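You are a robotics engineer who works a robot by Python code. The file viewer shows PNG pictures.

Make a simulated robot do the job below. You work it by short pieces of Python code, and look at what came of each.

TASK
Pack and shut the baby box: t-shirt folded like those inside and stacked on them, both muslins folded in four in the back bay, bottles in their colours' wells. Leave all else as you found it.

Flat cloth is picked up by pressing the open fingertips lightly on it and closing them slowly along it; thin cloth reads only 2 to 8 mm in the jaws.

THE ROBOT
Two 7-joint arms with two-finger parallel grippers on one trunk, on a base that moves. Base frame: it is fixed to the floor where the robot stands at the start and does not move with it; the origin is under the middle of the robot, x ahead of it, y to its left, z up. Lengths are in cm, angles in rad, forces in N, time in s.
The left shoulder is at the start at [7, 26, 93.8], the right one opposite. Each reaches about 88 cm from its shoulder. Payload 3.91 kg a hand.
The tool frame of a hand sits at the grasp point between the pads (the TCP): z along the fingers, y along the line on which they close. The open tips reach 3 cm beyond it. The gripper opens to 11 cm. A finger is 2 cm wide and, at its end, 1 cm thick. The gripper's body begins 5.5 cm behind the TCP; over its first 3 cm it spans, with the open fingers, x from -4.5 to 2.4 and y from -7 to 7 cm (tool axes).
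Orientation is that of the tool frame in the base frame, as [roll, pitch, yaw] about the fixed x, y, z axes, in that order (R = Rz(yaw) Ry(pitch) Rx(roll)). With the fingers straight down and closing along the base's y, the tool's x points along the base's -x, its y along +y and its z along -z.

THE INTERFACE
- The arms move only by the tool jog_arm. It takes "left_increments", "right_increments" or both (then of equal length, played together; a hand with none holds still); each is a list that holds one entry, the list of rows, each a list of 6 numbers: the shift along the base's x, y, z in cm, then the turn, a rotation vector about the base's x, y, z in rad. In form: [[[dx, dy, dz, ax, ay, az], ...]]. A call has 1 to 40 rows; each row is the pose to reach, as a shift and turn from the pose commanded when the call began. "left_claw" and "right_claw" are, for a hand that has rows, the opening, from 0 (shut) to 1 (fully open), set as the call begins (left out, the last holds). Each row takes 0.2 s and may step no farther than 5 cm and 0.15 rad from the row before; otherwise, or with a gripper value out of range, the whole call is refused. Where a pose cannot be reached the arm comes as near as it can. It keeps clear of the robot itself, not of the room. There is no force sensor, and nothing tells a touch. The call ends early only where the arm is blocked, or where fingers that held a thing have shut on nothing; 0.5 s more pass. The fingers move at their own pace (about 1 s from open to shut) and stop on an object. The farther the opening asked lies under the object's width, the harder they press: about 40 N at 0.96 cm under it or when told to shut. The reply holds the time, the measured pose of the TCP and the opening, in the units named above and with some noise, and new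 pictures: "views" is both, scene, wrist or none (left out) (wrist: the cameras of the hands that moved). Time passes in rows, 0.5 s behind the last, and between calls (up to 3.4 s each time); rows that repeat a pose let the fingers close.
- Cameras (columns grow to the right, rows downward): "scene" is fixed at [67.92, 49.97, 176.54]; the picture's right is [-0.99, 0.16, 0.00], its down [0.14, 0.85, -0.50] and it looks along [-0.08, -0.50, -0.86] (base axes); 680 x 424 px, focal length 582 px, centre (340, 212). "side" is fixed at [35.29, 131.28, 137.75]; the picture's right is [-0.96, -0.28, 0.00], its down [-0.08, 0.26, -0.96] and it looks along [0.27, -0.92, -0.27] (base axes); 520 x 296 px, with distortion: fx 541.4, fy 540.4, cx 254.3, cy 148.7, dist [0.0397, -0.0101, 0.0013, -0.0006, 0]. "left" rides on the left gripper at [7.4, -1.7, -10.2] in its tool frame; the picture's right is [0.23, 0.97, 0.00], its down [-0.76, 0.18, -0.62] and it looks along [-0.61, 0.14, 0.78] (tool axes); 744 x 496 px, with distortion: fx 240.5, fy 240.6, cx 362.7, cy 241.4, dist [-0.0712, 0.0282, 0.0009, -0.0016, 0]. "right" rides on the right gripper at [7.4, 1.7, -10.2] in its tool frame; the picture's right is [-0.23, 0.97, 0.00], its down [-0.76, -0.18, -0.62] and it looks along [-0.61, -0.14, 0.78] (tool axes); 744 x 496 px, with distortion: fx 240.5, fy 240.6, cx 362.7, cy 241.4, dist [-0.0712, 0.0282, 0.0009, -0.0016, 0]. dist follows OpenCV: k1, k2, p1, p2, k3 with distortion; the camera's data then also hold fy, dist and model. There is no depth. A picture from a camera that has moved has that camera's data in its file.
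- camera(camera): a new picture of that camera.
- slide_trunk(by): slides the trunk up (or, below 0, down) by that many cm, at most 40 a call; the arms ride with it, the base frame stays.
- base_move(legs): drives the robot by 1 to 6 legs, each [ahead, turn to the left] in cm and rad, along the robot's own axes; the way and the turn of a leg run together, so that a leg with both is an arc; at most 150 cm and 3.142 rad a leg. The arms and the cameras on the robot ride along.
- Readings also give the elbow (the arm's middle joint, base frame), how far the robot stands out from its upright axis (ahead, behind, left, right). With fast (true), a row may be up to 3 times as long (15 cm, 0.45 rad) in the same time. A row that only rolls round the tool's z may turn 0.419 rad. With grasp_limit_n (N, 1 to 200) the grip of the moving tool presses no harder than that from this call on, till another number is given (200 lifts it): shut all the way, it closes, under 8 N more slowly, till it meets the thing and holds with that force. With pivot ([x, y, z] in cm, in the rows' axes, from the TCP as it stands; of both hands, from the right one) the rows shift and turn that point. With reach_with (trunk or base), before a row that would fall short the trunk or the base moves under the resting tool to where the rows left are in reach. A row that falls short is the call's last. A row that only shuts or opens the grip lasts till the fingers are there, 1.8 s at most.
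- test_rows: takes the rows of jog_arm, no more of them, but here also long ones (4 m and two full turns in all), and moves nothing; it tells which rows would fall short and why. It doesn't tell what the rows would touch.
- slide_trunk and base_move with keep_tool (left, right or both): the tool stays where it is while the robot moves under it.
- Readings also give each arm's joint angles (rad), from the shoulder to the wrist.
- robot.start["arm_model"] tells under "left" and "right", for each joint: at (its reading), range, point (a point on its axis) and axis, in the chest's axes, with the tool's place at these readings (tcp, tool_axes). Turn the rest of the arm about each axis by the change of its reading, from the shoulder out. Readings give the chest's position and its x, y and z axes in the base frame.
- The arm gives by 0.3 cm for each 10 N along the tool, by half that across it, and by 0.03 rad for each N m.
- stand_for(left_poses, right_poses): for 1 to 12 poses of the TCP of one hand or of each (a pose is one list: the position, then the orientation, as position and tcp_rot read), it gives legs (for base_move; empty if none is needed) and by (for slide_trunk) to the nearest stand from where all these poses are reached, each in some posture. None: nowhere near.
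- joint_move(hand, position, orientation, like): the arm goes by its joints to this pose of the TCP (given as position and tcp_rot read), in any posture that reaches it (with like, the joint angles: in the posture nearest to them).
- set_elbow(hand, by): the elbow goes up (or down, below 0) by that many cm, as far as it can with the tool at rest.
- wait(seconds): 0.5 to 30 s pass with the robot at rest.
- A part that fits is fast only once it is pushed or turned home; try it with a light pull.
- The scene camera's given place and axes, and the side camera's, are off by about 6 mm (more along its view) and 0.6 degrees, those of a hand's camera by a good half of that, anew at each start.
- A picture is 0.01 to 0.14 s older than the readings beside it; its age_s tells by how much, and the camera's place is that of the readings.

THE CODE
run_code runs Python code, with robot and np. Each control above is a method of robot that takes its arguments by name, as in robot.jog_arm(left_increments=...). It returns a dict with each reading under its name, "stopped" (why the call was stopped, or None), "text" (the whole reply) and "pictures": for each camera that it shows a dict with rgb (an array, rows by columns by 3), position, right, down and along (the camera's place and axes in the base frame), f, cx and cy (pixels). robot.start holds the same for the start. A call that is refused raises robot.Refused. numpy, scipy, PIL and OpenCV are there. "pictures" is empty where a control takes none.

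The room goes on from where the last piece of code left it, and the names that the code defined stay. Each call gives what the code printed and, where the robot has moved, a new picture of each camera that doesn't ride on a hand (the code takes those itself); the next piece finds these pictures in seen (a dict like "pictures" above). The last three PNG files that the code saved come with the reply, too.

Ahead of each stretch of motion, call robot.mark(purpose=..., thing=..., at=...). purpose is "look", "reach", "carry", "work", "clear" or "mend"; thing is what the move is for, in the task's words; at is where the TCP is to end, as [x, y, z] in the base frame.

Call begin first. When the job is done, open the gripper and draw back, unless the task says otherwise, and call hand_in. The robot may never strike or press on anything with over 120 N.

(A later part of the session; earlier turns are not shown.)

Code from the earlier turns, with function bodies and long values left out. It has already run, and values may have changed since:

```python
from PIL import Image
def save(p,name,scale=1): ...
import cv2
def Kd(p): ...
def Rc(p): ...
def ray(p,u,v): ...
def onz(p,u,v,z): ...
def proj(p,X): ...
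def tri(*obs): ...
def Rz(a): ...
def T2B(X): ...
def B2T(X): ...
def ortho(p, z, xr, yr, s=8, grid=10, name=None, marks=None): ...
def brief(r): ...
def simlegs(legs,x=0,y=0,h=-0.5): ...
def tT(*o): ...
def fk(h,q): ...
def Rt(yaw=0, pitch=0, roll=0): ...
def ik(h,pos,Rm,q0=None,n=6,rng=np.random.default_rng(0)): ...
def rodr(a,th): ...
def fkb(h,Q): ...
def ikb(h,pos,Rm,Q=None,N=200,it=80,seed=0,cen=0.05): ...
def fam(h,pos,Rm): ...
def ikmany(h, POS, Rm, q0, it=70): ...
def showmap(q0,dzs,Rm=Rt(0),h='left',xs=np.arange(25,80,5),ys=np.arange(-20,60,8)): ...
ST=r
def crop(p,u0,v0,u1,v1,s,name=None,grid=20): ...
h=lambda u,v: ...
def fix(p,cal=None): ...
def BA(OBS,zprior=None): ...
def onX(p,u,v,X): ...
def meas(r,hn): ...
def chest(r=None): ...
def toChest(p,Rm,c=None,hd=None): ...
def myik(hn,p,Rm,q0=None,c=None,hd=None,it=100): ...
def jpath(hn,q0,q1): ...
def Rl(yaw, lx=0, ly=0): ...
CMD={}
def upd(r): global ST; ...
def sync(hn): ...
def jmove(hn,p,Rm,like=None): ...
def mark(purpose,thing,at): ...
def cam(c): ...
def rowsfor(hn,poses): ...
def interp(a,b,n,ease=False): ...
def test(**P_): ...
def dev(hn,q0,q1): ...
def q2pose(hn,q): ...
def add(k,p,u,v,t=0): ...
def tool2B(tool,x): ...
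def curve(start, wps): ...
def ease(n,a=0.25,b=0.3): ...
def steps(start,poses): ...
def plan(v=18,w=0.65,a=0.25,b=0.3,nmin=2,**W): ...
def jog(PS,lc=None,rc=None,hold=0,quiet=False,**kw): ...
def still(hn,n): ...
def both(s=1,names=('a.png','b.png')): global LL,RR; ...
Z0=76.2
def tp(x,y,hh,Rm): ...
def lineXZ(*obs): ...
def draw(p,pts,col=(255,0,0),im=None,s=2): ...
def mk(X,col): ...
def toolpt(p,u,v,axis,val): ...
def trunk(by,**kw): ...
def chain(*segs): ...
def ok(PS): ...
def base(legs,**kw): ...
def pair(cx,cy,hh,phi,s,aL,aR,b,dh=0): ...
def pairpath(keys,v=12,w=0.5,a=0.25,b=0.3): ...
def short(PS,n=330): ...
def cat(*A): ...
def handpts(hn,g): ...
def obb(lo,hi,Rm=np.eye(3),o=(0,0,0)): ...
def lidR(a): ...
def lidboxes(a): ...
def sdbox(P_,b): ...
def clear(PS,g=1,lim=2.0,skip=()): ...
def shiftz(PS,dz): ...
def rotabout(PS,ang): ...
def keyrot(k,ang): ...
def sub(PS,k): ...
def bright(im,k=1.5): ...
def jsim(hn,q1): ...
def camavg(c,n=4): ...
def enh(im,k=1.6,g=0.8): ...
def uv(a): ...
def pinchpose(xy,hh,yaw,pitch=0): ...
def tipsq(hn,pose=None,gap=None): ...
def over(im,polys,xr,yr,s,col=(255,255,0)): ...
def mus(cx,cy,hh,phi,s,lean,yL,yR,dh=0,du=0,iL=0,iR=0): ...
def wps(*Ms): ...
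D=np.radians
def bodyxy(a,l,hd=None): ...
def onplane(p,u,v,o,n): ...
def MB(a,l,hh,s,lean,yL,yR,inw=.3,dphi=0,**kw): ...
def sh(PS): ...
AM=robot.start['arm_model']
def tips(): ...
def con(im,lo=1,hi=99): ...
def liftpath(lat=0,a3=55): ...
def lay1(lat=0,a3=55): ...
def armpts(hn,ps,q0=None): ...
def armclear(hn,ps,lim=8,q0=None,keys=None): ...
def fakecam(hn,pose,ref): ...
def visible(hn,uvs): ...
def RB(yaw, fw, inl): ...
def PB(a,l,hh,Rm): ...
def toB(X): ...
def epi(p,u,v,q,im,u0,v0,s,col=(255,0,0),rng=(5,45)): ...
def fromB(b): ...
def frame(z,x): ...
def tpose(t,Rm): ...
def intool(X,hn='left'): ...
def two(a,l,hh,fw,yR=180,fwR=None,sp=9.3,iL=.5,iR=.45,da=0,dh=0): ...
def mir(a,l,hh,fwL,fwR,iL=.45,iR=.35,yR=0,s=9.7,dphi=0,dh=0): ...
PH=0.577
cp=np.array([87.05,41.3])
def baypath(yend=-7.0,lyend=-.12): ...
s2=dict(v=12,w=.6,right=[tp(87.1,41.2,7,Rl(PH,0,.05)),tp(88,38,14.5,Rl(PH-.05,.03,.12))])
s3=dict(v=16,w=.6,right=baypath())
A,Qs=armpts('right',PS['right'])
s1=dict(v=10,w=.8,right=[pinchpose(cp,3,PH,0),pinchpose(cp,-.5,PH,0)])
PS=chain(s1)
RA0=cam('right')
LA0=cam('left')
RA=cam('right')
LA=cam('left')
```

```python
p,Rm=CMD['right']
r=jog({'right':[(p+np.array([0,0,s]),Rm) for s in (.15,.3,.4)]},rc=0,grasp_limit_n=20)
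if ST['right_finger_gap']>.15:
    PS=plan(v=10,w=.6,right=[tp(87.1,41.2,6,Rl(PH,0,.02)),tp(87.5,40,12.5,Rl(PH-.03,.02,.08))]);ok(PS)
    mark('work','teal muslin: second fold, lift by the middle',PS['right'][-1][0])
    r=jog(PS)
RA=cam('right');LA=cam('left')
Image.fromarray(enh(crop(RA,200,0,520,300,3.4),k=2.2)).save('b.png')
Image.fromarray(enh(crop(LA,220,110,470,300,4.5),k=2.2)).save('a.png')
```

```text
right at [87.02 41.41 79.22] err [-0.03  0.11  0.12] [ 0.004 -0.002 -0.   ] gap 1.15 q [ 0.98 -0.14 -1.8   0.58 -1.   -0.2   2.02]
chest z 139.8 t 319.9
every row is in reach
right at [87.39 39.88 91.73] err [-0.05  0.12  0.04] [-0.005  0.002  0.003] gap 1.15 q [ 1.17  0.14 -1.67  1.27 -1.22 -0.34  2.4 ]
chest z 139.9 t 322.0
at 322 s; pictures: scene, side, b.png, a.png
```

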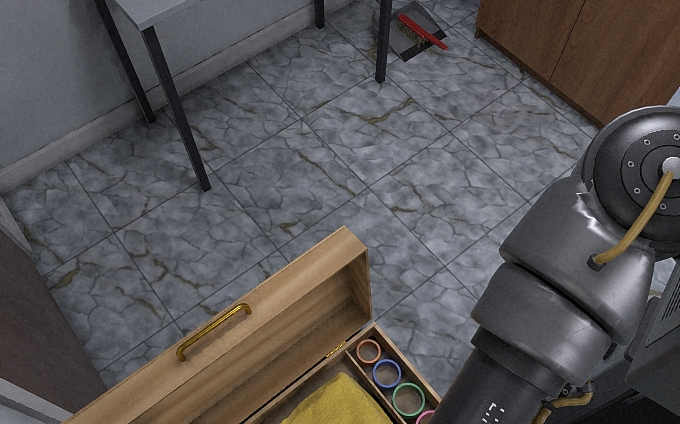

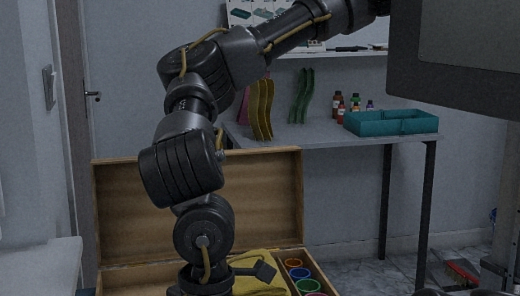

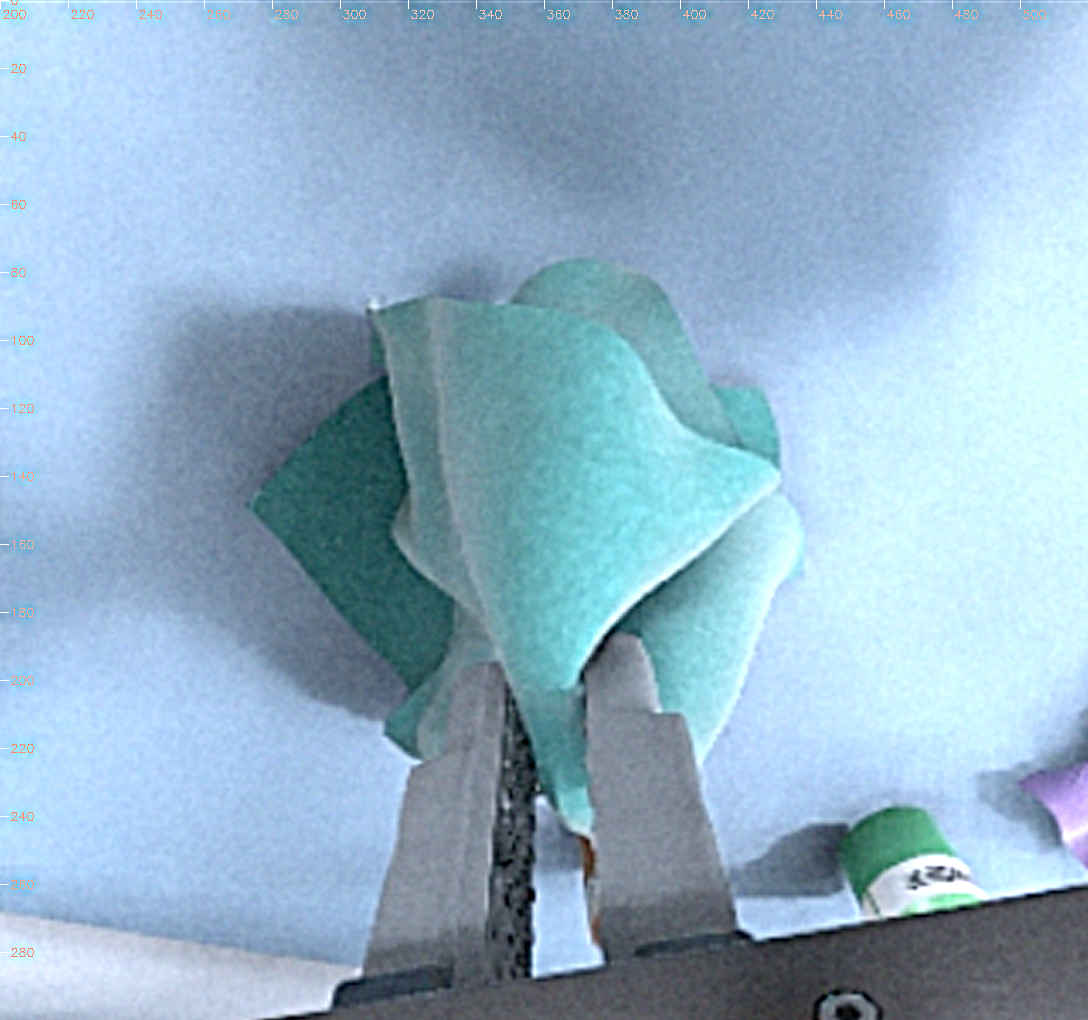

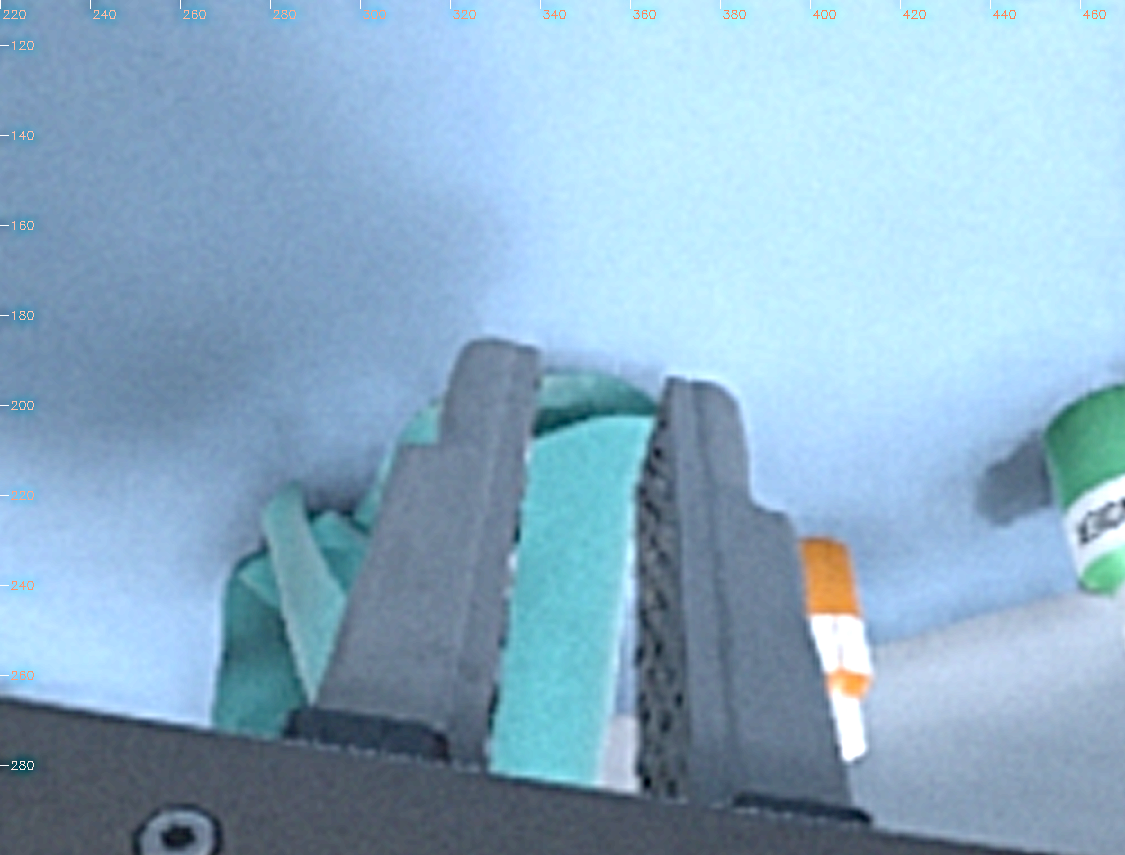

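```python
import inspect
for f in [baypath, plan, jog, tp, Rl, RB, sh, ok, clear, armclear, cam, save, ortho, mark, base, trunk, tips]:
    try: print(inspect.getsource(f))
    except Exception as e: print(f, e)
```

```text
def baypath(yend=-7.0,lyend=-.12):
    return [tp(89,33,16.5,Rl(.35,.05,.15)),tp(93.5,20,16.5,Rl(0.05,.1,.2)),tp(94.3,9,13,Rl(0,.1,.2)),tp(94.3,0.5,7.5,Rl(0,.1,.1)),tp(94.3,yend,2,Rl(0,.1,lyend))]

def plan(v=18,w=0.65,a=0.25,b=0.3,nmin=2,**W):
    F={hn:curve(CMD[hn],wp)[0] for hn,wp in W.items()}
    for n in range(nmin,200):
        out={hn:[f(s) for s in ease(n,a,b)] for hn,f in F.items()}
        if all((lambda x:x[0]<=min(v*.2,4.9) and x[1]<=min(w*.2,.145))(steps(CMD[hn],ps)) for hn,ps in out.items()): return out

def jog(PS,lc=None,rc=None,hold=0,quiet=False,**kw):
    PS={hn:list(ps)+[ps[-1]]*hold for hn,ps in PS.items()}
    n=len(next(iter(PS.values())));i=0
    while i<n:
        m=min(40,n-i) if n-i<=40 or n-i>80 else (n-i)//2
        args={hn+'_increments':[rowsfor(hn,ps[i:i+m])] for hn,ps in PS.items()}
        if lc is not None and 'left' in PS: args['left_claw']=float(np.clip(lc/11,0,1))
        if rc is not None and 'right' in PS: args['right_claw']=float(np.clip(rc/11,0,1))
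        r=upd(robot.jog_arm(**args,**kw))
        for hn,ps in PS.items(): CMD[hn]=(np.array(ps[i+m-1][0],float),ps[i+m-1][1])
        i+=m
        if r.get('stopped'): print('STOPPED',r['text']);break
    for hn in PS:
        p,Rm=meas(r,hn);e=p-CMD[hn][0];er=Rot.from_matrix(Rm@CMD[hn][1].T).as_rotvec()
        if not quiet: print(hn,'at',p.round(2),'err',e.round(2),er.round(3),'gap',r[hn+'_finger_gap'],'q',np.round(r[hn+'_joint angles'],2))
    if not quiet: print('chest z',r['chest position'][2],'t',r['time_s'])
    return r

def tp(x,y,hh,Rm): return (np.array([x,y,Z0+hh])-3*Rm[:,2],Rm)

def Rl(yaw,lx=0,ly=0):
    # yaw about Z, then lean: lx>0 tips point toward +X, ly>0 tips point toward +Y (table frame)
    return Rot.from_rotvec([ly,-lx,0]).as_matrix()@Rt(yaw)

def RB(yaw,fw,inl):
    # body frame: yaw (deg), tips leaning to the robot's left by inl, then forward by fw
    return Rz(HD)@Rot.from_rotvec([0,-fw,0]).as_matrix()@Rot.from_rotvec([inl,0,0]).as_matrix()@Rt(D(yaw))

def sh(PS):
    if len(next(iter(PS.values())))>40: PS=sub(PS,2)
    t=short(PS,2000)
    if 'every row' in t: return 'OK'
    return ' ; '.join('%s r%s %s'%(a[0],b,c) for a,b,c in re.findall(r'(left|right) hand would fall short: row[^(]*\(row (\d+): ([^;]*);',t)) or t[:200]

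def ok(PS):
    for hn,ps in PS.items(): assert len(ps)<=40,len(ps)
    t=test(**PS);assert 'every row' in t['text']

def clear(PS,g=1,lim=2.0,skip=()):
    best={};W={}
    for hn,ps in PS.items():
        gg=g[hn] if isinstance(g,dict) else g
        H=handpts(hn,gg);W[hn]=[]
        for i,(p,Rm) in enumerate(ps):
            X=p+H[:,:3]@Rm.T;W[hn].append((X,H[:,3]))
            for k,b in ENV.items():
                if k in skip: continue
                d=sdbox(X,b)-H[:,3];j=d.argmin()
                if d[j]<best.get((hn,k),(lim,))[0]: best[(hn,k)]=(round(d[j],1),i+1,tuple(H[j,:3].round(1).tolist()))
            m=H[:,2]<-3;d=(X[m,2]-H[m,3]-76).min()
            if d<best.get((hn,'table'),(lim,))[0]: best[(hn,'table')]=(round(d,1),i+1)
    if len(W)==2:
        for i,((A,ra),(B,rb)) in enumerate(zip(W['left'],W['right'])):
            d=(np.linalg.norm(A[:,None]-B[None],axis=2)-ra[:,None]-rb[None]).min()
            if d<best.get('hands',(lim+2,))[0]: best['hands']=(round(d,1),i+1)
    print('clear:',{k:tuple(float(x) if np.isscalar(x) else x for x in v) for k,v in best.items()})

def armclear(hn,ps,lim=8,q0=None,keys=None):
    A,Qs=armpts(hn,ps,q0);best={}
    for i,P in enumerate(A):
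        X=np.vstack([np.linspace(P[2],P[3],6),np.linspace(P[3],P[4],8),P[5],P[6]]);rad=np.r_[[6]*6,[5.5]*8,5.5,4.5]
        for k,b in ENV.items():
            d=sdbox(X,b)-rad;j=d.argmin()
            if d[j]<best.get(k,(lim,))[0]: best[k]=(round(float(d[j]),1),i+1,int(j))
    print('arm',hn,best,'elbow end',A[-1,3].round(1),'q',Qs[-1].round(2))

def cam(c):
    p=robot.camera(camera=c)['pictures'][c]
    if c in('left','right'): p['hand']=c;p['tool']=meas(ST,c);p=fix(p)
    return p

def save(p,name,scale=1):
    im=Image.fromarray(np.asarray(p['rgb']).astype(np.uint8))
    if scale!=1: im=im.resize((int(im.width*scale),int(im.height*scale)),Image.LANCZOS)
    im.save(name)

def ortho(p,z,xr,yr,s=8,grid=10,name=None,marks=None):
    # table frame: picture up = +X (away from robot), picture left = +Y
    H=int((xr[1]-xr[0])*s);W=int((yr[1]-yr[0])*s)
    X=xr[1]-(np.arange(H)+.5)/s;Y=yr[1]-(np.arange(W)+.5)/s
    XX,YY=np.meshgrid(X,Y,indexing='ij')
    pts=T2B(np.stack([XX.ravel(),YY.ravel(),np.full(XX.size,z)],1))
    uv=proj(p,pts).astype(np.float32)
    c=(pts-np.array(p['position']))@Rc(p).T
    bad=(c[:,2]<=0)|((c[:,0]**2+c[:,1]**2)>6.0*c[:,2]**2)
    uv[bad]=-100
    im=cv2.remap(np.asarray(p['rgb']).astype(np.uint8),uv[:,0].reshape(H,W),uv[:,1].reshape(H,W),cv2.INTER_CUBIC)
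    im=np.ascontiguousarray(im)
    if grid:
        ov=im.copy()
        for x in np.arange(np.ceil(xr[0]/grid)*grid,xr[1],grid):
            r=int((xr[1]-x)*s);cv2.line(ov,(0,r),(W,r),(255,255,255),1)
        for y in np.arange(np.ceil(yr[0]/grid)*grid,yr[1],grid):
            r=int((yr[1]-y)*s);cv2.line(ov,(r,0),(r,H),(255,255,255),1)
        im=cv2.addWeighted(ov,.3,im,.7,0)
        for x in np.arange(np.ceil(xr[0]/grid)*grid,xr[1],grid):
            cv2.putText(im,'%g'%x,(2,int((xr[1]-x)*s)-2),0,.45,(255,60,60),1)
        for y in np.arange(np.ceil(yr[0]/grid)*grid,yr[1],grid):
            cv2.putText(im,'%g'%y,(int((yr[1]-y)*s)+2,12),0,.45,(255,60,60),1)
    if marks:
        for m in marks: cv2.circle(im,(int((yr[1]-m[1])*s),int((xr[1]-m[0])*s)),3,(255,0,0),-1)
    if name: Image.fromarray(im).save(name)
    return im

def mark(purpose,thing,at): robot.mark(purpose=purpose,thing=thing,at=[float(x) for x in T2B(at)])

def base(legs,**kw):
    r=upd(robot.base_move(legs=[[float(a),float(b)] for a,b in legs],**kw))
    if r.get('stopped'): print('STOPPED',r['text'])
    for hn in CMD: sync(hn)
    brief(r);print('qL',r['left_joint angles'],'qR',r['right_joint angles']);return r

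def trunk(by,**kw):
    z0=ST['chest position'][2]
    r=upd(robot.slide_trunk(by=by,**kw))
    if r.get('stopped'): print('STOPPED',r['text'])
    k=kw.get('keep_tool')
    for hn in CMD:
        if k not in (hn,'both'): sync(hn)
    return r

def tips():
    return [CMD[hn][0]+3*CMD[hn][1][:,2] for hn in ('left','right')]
at 322 s; pictures: none, as the robot has not moved
```

```python
pr=cam('right'); pl=cam('left'); psd=cam('side'); psc=cam('scene')
save(pr['rgb'],'r.png'); save(pl['rgb'],'l.png'); save(psc['rgb'],'s.png')
print(tips())
```

```text
Traceback (most recent call last):
  File "code163", line 3, in <module>
    save(pr['rgb'],'r.png'); save(pl['rgb'],'l.png'); save(psc['rgb'],'s.png')
    ~~~~^^^^^^^^^^^^^^^^^^^
  File "code1", line 5, in save
    im=Image.fromarray(np.asarray(p['rgb']).astype(np.uint8))
                                  ~^^^^^^^
IndexError: only integers, slices (`:`), ellipsis (`...`), numpy.newaxis (`None`) and integer or boolean arrays are valid indices
at 322 s; pictures: none, as the robot has not moved
```

```python
save(pr,'r.png',1.5); save(pl,'l.png',1.5); save(psc,'s.png',1.5)
print(tips())
```

```text
[array([75. , 54. , 86.2]), array([87.5, 40. , 88.7])]
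at 322 s; pictures: r.png, l.png, s.png
```

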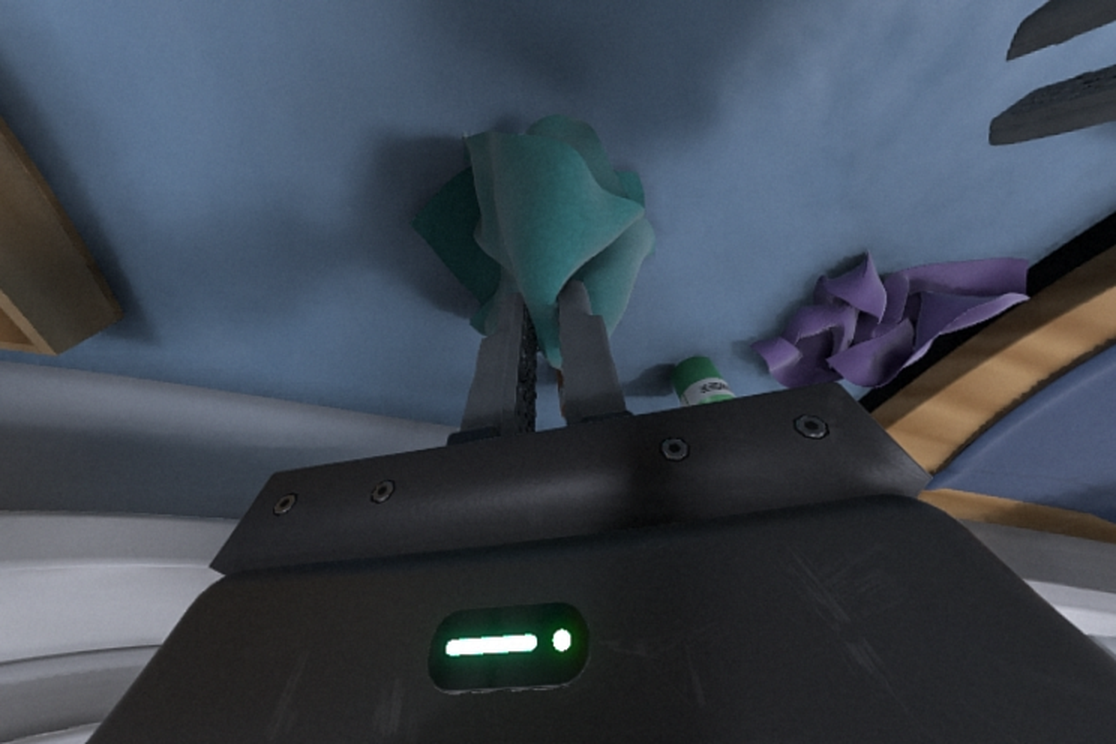

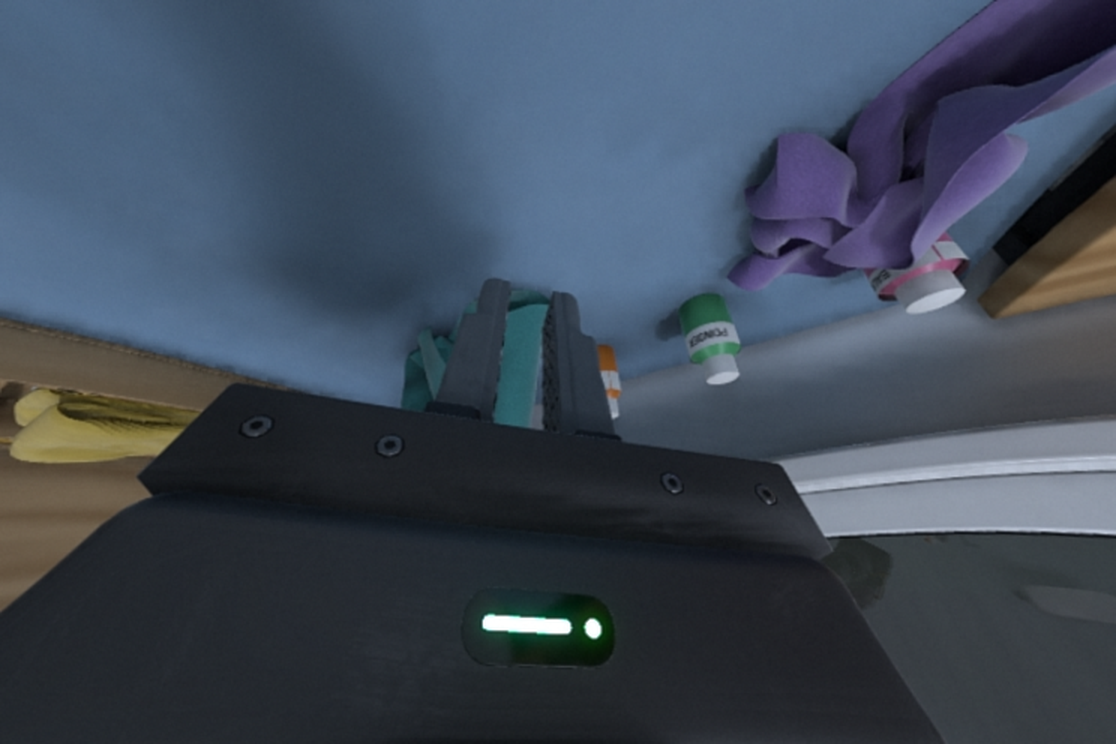

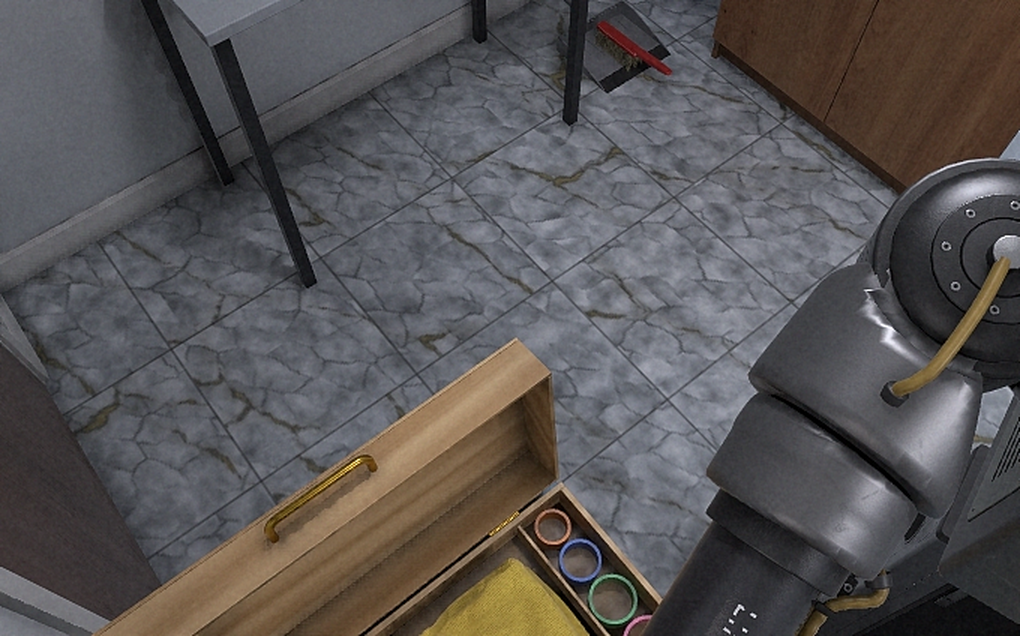

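```python
PS=plan(v=16,w=.6,right=baypath())
print(len(PS['right']), sh(PS)); clear(PS,1.2); armclear('right',PS['right'])
for i,(p,R) in enumerate(PS['right']): print(i,(p+3*R[:,2]).round(1))
```

```text
23 OK
clear: {}
arm right {'lid top': (3.5, 23, 12), 'handle': (4.2, 23, 11), 'sill': (7.9, 22, 15)} elbow end [ 76.4 -14.5 122.1] q [ 0.77  0.93 -1.44  1.2  -0.87 -0.38  2.02]
0 [87.6 39.5 89.1]
1 [87.7 38.6 89.9]
2 [88.  37.3 90.9]
3 [88.3 35.6 91.9]
4 [88.9 33.5 92.7]
5 [89.6 30.9 92.7]
6 [90.8 28.1 92.7]
7 [92.  25.3 92.7]
8 [93.  22.4 92.7]
9 [93.6 19.5 92.7]
10 [93.9 16.6 92.2]
11 [94.1 13.7 91.2]
12 [94.3 10.9 90. ]
13 [94.3  8.1 88.8]
14 [94.3  5.5 87.2]
15 [94.3  2.9 85.4]
16 [94.3  0.5 83.7]
17 [94.3 -1.6 82.2]
18 [94.3 -3.4 80.9]
19 [94.3 -4.8 79.9]
20 [94.3 -5.9 79.1]
21 [94.3 -6.6 78.5]
22 [94.3 -7.  78.2]
at 322 s; pictures: scene, side
```

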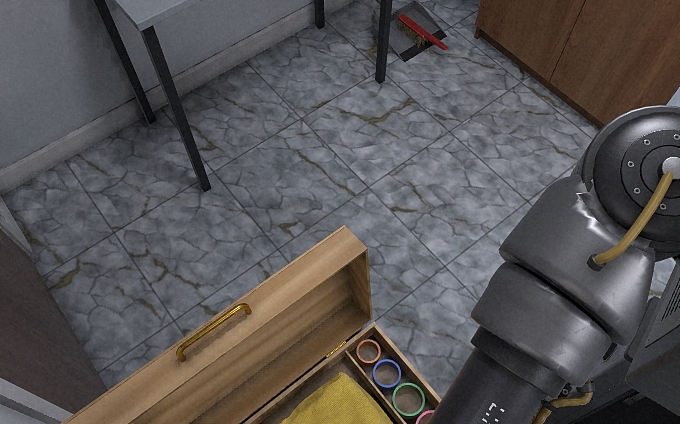

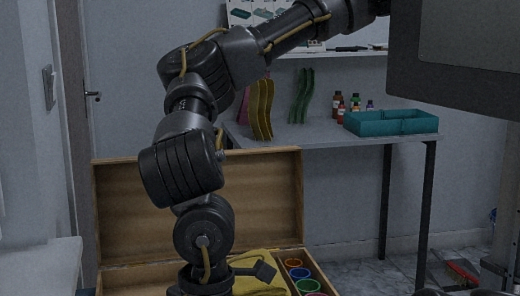

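```python
R1=tp(89,33,16.5,Rl(.35,.05,.15))
pts=np.array([[89+dx,33+dy,Z0+h_] for dx in(-6,6) for dy in(-5,5) for h_ in(3,16)])
for L1 in [tp(79,55,14,Rl(D(-25),.65,-.27)),tp(79,52,16,Rl(D(-40),.6,-.55)),tp(79,53,18,Rl(D(-45),.6,-.65)),tp(80,52,20,Rl(D(-45),.6,-.7))]:
    q=fakecam('left',L1,pl);uv=proj(q,T2B(pts));print(visible('left',uv),uv.round(0).tolist())
    PS=plan(v=16,w=.7,right=[R1],left=[L1]);print(len(PS['left']),sh(PS));clear(PS,1.6)
```

```text
[ True  True  True  True  True  True  True  True] [[157.0, 127.0], [122.0, 231.0], [224.0, 119.0], [192.0, 236.0], [232.0, 174.0], [213.0, 252.0], [284.0, 173.0], [267.0, 257.0]]
5 OK
clear: {}
[ True  True  True  True  True  True  True  True] [[244.0, 119.0], [218.0, 209.0], [293.0, 103.0], [265.0, 213.0], [305.0, 159.0], [288.0, 230.0], [351.0, 154.0], [333.0, 236.0]]
5 OK
clear: {}
[ True  True  True  True  True  True  True  True] [[258.0, 102.0], [237.0, 190.0], [302.0, 84.0], [277.0, 190.0], [319.0, 141.0], [304.0, 211.0], [363.0, 134.0], [345.0, 215.0]]
5 OK
clear: {}
[ True  True  True  True  True  True  True  True] [[266.0, 75.0], [242.0, 166.0], [312.0, 52.0], [282.0, 164.0], [328.0, 121.0], [310.0, 192.0], [373.0, 112.0], [353.0, 196.0]]
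5 OK
clear: {}
at 322 s; pictures: scene, side
```

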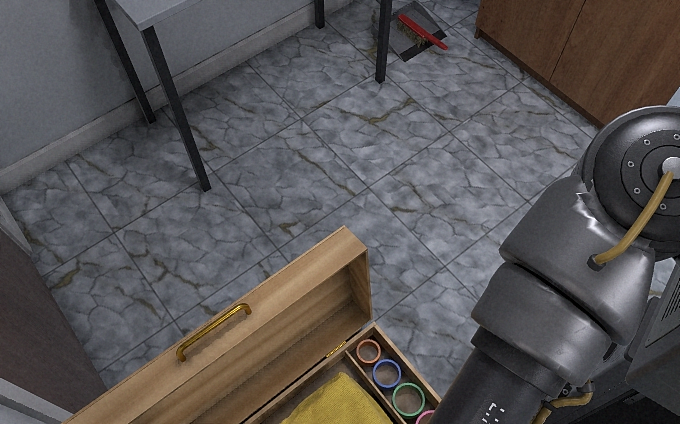

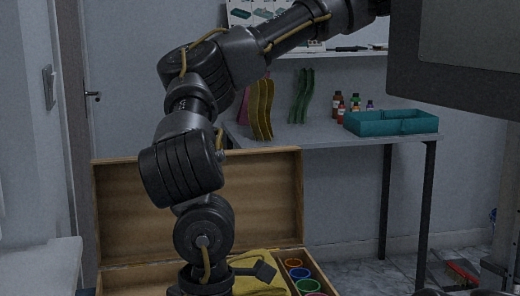

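```python
L1=tp(79,53,14,Rl(D(-30),.6,-.35))
PS=plan(v=14,w=.6,right=[R1],left=[L1]);print(len(PS['left']),sh(PS));clear(PS,1.6)
mark('carry','teal muslin',baypath()[-1][0])
jog(PS)
pl=camavg('left',3);pr=camavg('right',3)
crop(pl,100,60,400,280,3.5,'l.png');crop(pr,230,40,500,280,3.5,'r.png')
```

```text
5 OK
clear: {}
right at [88.81 32.54 95.7 ] err [-0.04 -0.02  0.04] [ 0.    -0.002 -0.001] gap 1.12 q [ 1.17  0.41 -1.57  1.6  -1.25 -0.4   2.62]
left at [77.34 54.   92.52] err [-0.    0.04  0.02] [ 0.002  0.001 -0.001] gap 1.57 q [ 0.3   0.51 -0.74  1.88 -0.76 -0.79  0.91]
chest z 139.9 t 323.8
at 325 s; pictures: scene, side, l.png, r.png
```

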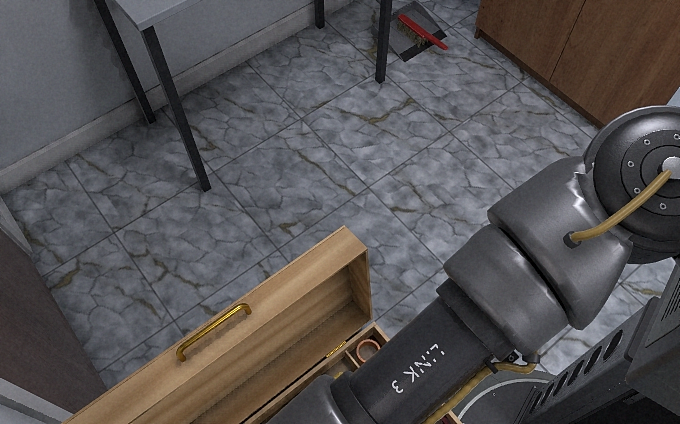

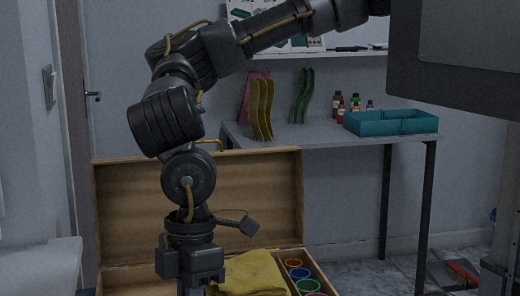

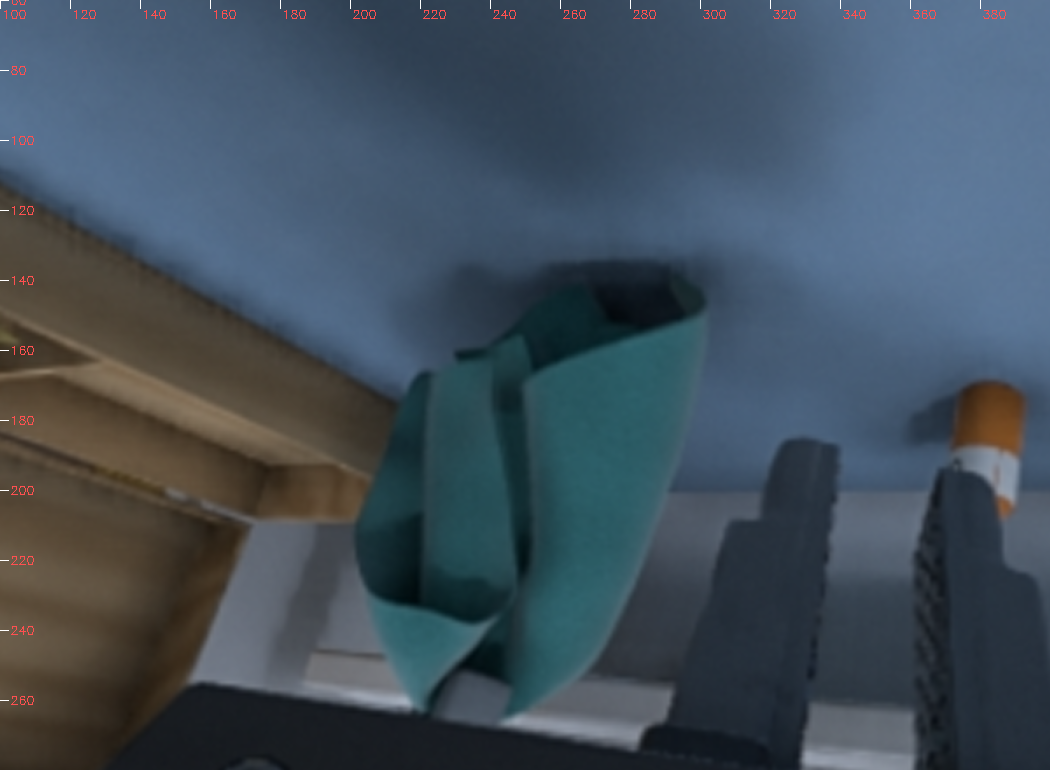

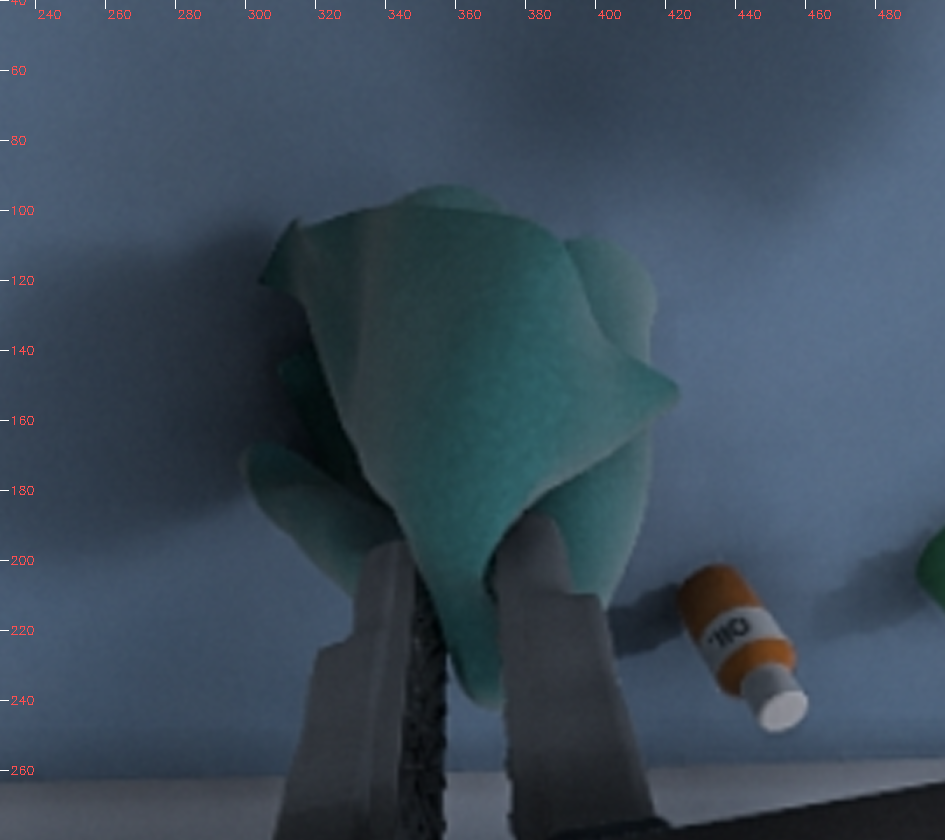

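```python
def upview(p,ctr,half=10,s=45,name=None,gam=True):
    # virtual upright pinhole view centred on the table-frame point ctr
    o=B2T(np.array(p['position']));z=np.array(ctr,float)-o;d=np.linalg.norm(z);z/=d
    x=np.cross(z,[0,0,1]);x/=np.linalg.norm(x);y=np.cross(z,x)
    n=int(2*half*s);g=(np.arange(n)+.5)/s-half;A,Bv=np.meshgrid(g,g)
    pts=np.array(ctr)+A.reshape(-1,1)*x+Bv.reshape(-1,1)*y
    uv=proj(p,T2B(pts)).astype(np.float32)
    im=cv2.remap(np.asarray(p['rgb']).astype(np.uint8),uv[:,0].reshape(n,n),uv[:,1].reshape(n,n),cv2.INTER_CUBIC)
    if gam: im=enh(im,1.7,.75)
    if name: Image.fromarray(im).save(name)
    def back(u,v): return tuple(proj(p,T2B(np.array(ctr)+(u/s-half)*x+(v/s-half)*y))[0])
    return im,back
pl=camavg('left',8);pr=camavg('right',8)
im,bl=upview(pl,(89,33,86.5),9,55,'l.png');im,br=upview(pr,(89,33,88.5),9,55,'r.png')
print(B2T(np.array(pl['position'])),B2T(np.array(pr['position'])))
```

```text
[66.43530849 59.05617731 95.41383295] [ 81.11804373  30.03990216 104.57259835]
at 325 s; pictures: l.png, r.png
```

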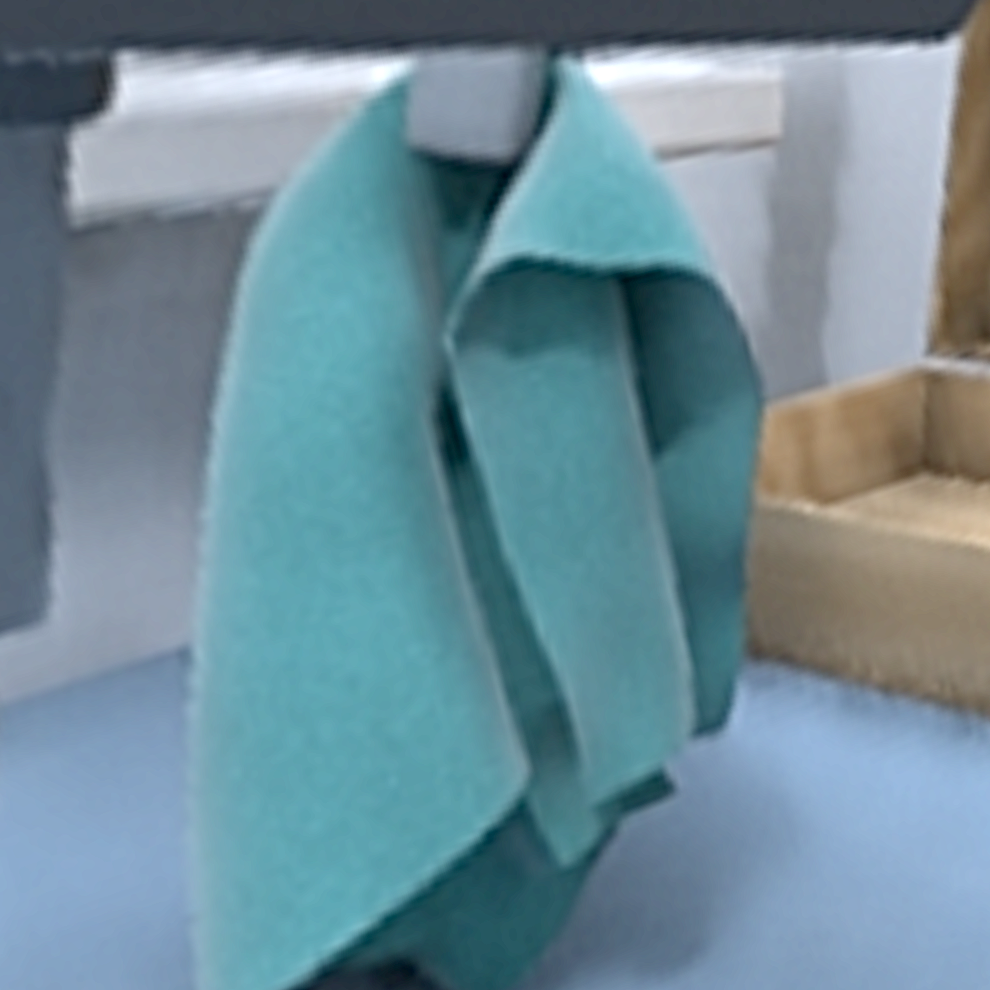

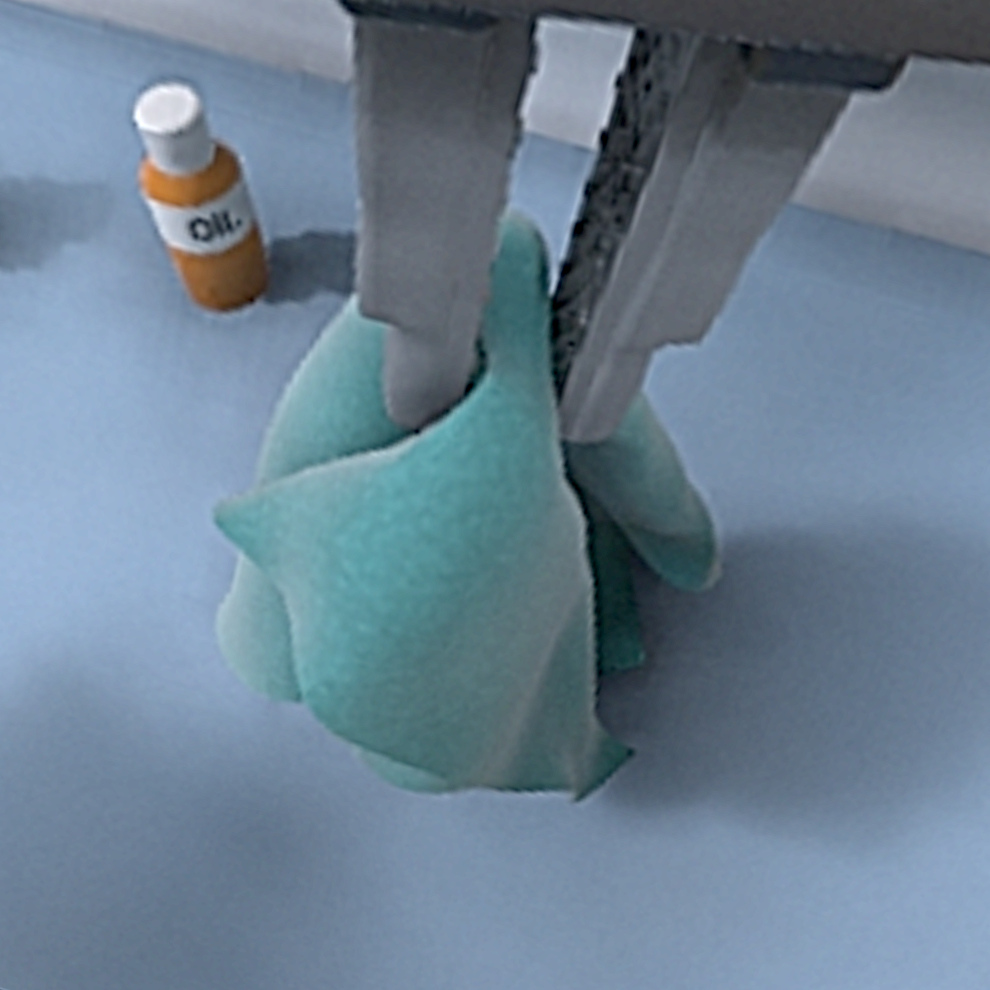

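```python
def FF(cx,cy,hh,phi,lean=0,s=4.5,iL=.22,iR=.22,**kw): return mus(cx,cy,hh,phi,s,lean,D(-90),D(90),iL=iL,iR=iR,**kw)
QL0=np.array(ST['left_joint angles']);QR0=np.array(ST['right_joint angles'])
def ikbest(hn,pose,c=None,hd=None,N=24,q0=None):
    if c is None: c,hd=chest()
    pc,Rm=toChest(pose[0],pose[1],c,hd)
    q0=(QL0 if hn=='left' else QR0) if q0 is None else q0
    rng=np.random.default_rng(1);lim=np.array(AM[hn]['range'])
    Q=np.clip(q0+rng.normal(size=(N,7))*np.array([.4,.3,.5,.3,.3,.3,1]),lim[:,0],lim[:,1])
    Q,e,m,pts=ikb(hn,pc,Rm,Q=Q,it=60)
    sc=np.where(e<.2,m,-e);i=sc.argmax();return round(float(sc[i]),2),Q[i].round(2),(pts[i]@Rz(hd).T+c)
c0,hd0=chest();print(c0,hd0)
for a in (42,48):
  for dphi in (-1.57,-1.1,-.8,0,.8,1.1,1.57):
    xy=bodyxy(a,0);M=FF(xy[0],xy[1],0,hd0+dphi)
    print(a,dphi,[ikbest(hn,M[hn])[:2] for hn in M])
```

```text
[ 36.60721451  30.17330519 139.9       ] 0.30000000000000004
Traceback (most recent call last):
  File "code171", line 15, in <module>
    xy=bodyxy(a,0);M=FF(xy[0],xy[1],0,hd0+dphi)
  File "code89", line 3, in bodyxy
    return c[:2]+a*uv(hd)+l*uv(hd+pi/2)
                   ~~^^^^
TypeError: 'numpy.ndarray' object is not callable
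at 325 s; pictures: none, as the robot has not moved
```

```python
def uv(a): return np.array([np.cos(a),np.sin(a)])
for a in (42,48):
  for dphi in (-1.57,-1.1,-.8,0,.8,1.1,1.57):
    xy=bodyxy(a,0);M=FF(xy[0],xy[1],0,hd0+dphi)
    print(a,dphi,[(lambda r:(r[0],r[1].tolist()))(ikbest(hn,M[hn])) for hn in M])
```

```text
42 -1.57 [(0.16, [0.68, -0.24, -0.5, 0.43, -0.8, -1.23, -1.88]), (0.49, [0.36, 0.09, -1.11, 1.39, -0.69, -1.32, 1.78])]
42 -1.1 [(0.28, [0.73, -0.12, -0.78, 0.5, -1.13, -0.88, -1.0]), (0.59, [0.49, 0.19, -1.26, 1.43, -0.87, -1.08, 1.63])]
42 -0.8 [(0.39, [0.9, 0.01, -1.6, 0.81, -1.08, -0.22, -0.1]), (0.58, [0.62, 0.24, -1.42, 1.43, -0.88, -0.89, 1.49])]
42 0 [(0.5, [0.75, 0.23, -1.46, 1.25, -0.96, -0.54, 0.71]), (0.54, [0.8, 0.23, -1.55, 1.26, -0.93, -0.5, 0.77])]
42 0.8 [(0.6, [0.35, 0.2, -0.98, 1.44, -0.86, -1.1, 1.05]), (0.41, [0.92, 0.01, -1.66, 0.82, -1.06, -0.18, -0.07])]
42 1.1 [(0.59, [0.44, 0.19, -1.18, 1.44, -0.85, -1.12, 1.53]), (0.26, [0.95, -0.14, -1.75, 0.55, -1.09, -0.05, -0.41])]
42 1.57 [(0.49, [0.33, 0.09, -1.09, 1.4, -0.64, -1.33, 1.71]), (0.0, [1.0, -0.4, -2.57, 0.35, -0.85, 0.6, -0.42])]
48 -1.57 [(-1.85, [0.85, -0.38, -0.19, 0.03, 0.0, -1.15, -2.73]), (0.44, [0.48, 0.04, -1.09, 1.21, -0.75, -1.2, 1.79])]
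48 -1.1 [(0.15, [0.72, -0.25, -0.23, 0.32, -0.36, -1.21, -2.0]), (0.55, [0.63, 0.15, -1.32, 1.25, -0.87, -0.92, 1.64])]
48 -0.8 [(0.25, [0.7, -0.16, -0.37, 0.43, -0.78, -1.1, -1.29]), (0.59, [0.7, 0.19, -1.41, 1.24, -0.87, -0.76, 1.41])]
48 0 [(0.51, [0.83, 0.14, -1.44, 0.98, -0.96, -0.41, 0.58]), (0.54, [0.87, 0.14, -1.55, 1.0, -0.92, -0.35, 0.65])]
48 0.8 [(0.58, [0.62, 0.18, -1.25, 1.24, -0.89, -0.84, 1.28]), (0.16, [1.03, -0.24, -2.3, 0.38, -0.81, 0.48, 0.13])]
48 1.1 [(0.54, [0.55, 0.14, -1.18, 1.26, -0.85, -1.0, 1.49]), (-0.95, [0.99, -0.34, -2.57, 0.22, -0.73, 0.69, -0.02])]
48 1.57 [(0.44, [0.45, 0.04, -1.06, 1.22, -0.7, -1.22, 1.71]), (-2.39, [0.84, -0.4, 0.1, 0.07, 0.46, -1.05, 3.0])]
at 325 s; pictures: none, as the robot has not moved
```

```python
print({k:v for k,v in ST.items() if k not in('pictures','text')})
for bx,by,hd in [(36.6,30.1,-.45),(36.6,22,-.33),(40,24,-.36)]:
  for cz in (139.9,132,124,116):
    c=np.array([bx,by,cz]);out=[]
    for M in (FF(101,3,11.5,0,.5,iL=.3,iR=.14),FF(96,3,7,0,.5,iL=.3,iR=.14),FF(91,3,3,0,.45,iL=.3,iR=.14)):
        out.append([ikbest(hn,M[hn],c,hd,N=12)[0] for hn in M])
    print(bx,by,hd,cz,out)
```

```text
{'stopped': None, 'time_s': 323.8, 'left_position': [41.98, 84.47, 92.52], 'left_tcp_rot': [-3.14, 0.693, 3.117], 'left_finger_gap': 1.57, 'left_joint angles': [0.298, 0.51, -0.738, 1.876, -0.764, -0.789, 0.906], 'left_elbow': [0.5, 87.6, 108.1], 'right_position': [62.34, 71.13, 95.7], 'right_tcp_rot': [3.018, 0.1, -2.299], 'right_finger_gap': 1.12, 'right_joint angles': [1.173, 0.407, -1.566, 1.595, -1.253, -0.398, 2.616], 'right_elbow': [73.0, 46.1, 126.0], 'trunk travel left (down, up)': [-90.8, 3.2], 'robot x, y, heading': [17.7, 44.4, 0.8], 'stands out': [57.0, 28.0, 51.0, 45.0], 'chest position': [17.66, 44.03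, 139.9], 'chest axes': [[0.6983, 0.7158, -0.0002], [-0.7158, 0.6983, 0.0], [0.0001, 0.0002, 1.0]], "left joints allow a turn about the tool's z of": [4.363, -2.618], "right joints allow a turn about the tool's z of": [0.349, -5.934]}
36.6 30.1 -0.45 139.9 [[0.56, 0.21], [0.55, 0.44], [0.52, 0.52]]
36.6 30.1 -0.45 132 [[0.58, 0.43], [0.59, 0.56], [0.58, 0.64]]
36.6 30.1 -0.45 124 [[0.4, 0.49], [0.46, 0.58], [0.47, 0.57]]
36.6 30.1 -0.45 116 [[0.29, 0.46], [0.3, 0.49], [0.31, 0.48]]
36.6 22 -0.33 139.9 [[0.62, 0.45], [0.62, 0.55], [0.6, 0.6]]
36.6 22 -0.33 132 [[0.59, 0.53], [0.65, 0.63], [0.65, 0.68]]
36.6 22 -0.33 124 [[0.35, 0.5], [0.42, 0.53], [0.45, 0.53]]
36.6 22 -0.33 116 [[0.32, 0.43], [0.3, 0.45], [0.29, 0.44]]
40 24 -0.36 139.9 [[0.63, 0.54], [0.62, 0.63], [0.59, 0.68]]
40 24 -0.36 132 [[0.56, 0.61], [0.63, 0.69], [0.63, 0.71]]
40 24 -0.36 124 [[0.33, 0.49], [0.42, 0.52], [0.45, 0.52]]
40 24 -0.36 116 [[0.3, 0.44], [0.27, 0.44], [0.25, 0.43]]
at 325 s; pictures: none, as the robot has not moved
```

```python
W=[tp(81,39,16.5,Rl(.3,0,0)),tp(80,41,13.5,Rl(.3,0,0)),tp(85,42,8.5,Rl(.3,0,0)),tp(91,43,2.5,Rl(.3,-.05,0))]
Lw=tp(76,56,15,Rl(D(-30),.45,-.35))
PS=plan(v=11,w=.6,right=W,left=[Lw]);print(len(PS['left']),sh(PS));clear(PS,1.6,lim=3)
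for p,R in PS['right']: print((p+3*R[:,2]).round(1),end=' ')
```

```text
21 OK
clear: {}
[88.5 33.3 92.7] [87.7 33.7 92.7] [86.7 34.4 92.7] [85.4 35.2 92.7] [84.  36.2 92.7] [82.6 37.3 92.7] [81.6 38.3 92.7] [80.8 39.3 92.6] [80.2 40.5 90.9] [80.1 41.1 89.3] [81.  41.5 87.9] [82.5 41.7 86.6] [84.2 41.9 85.4] [85.6 42.1 84.1] [86.9 42.3 82.8] [88.1 42.5 81.6] [89.  42.7 80.7] [89.8 42.8 79.9] [90.4 42.9 79.3] [90.8 43.  78.9] [91.  43.  78.7]
at 325 s; pictures: scene, side
```

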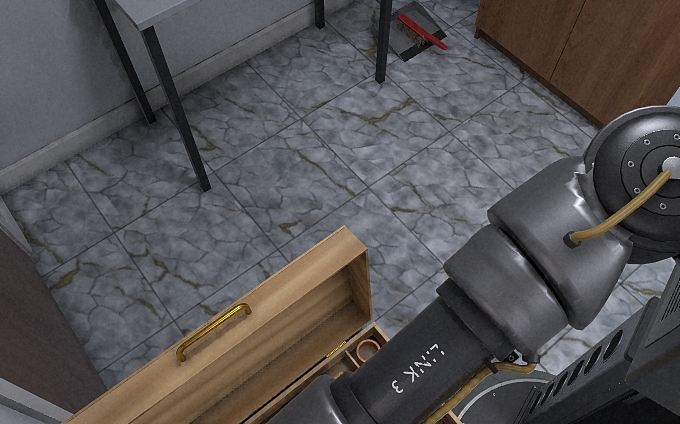

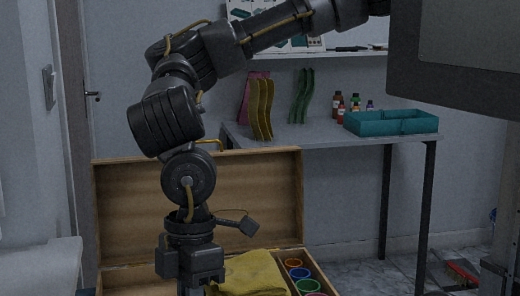

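```python
pl0,pr0=pl,pr
mark('mend','teal muslin',W[-1][0])
PS=plan(v=12,w=.6,right=[tp(80.5,40,16,Rl(.3,0,0))],left=[Lw]);print(len(PS['left']),sh(PS))
jog(PS)
pl=camavg('left',6);pr=camavg('right',6)
im,bl=upview(pl,(80.5,40,85.5),9.5,52,'l.png');im,br=upview(pr,(80.5,40,88),9,55,'r.png')
print(B2T(np.array(pl['position'])),B2T(np.array(pr['position'])))
```

```text
7 OK
right at [80.44 40.11 95.22] err [-0.06  0.11  0.02] [-0.002  0.002  0.002] gap 0.22 q [ 1.25  0.08 -1.75  1.53 -1.35 -0.3   3.01]
left at [74.74 57.06 93.72] err [ 0.02  0.07 -0.01] [-0.002 -0.004  0.002] gap 1.57 q [ 0.39  0.58 -0.72  1.92 -1.1  -0.72  1.24]
chest z 139.76 t 327.1
[64.47973531 62.31355446 98.1504827 ] [ 73.20770549  39.30415939 104.77205665]
at 328 s; pictures: scene, side, l.png, r.png
```

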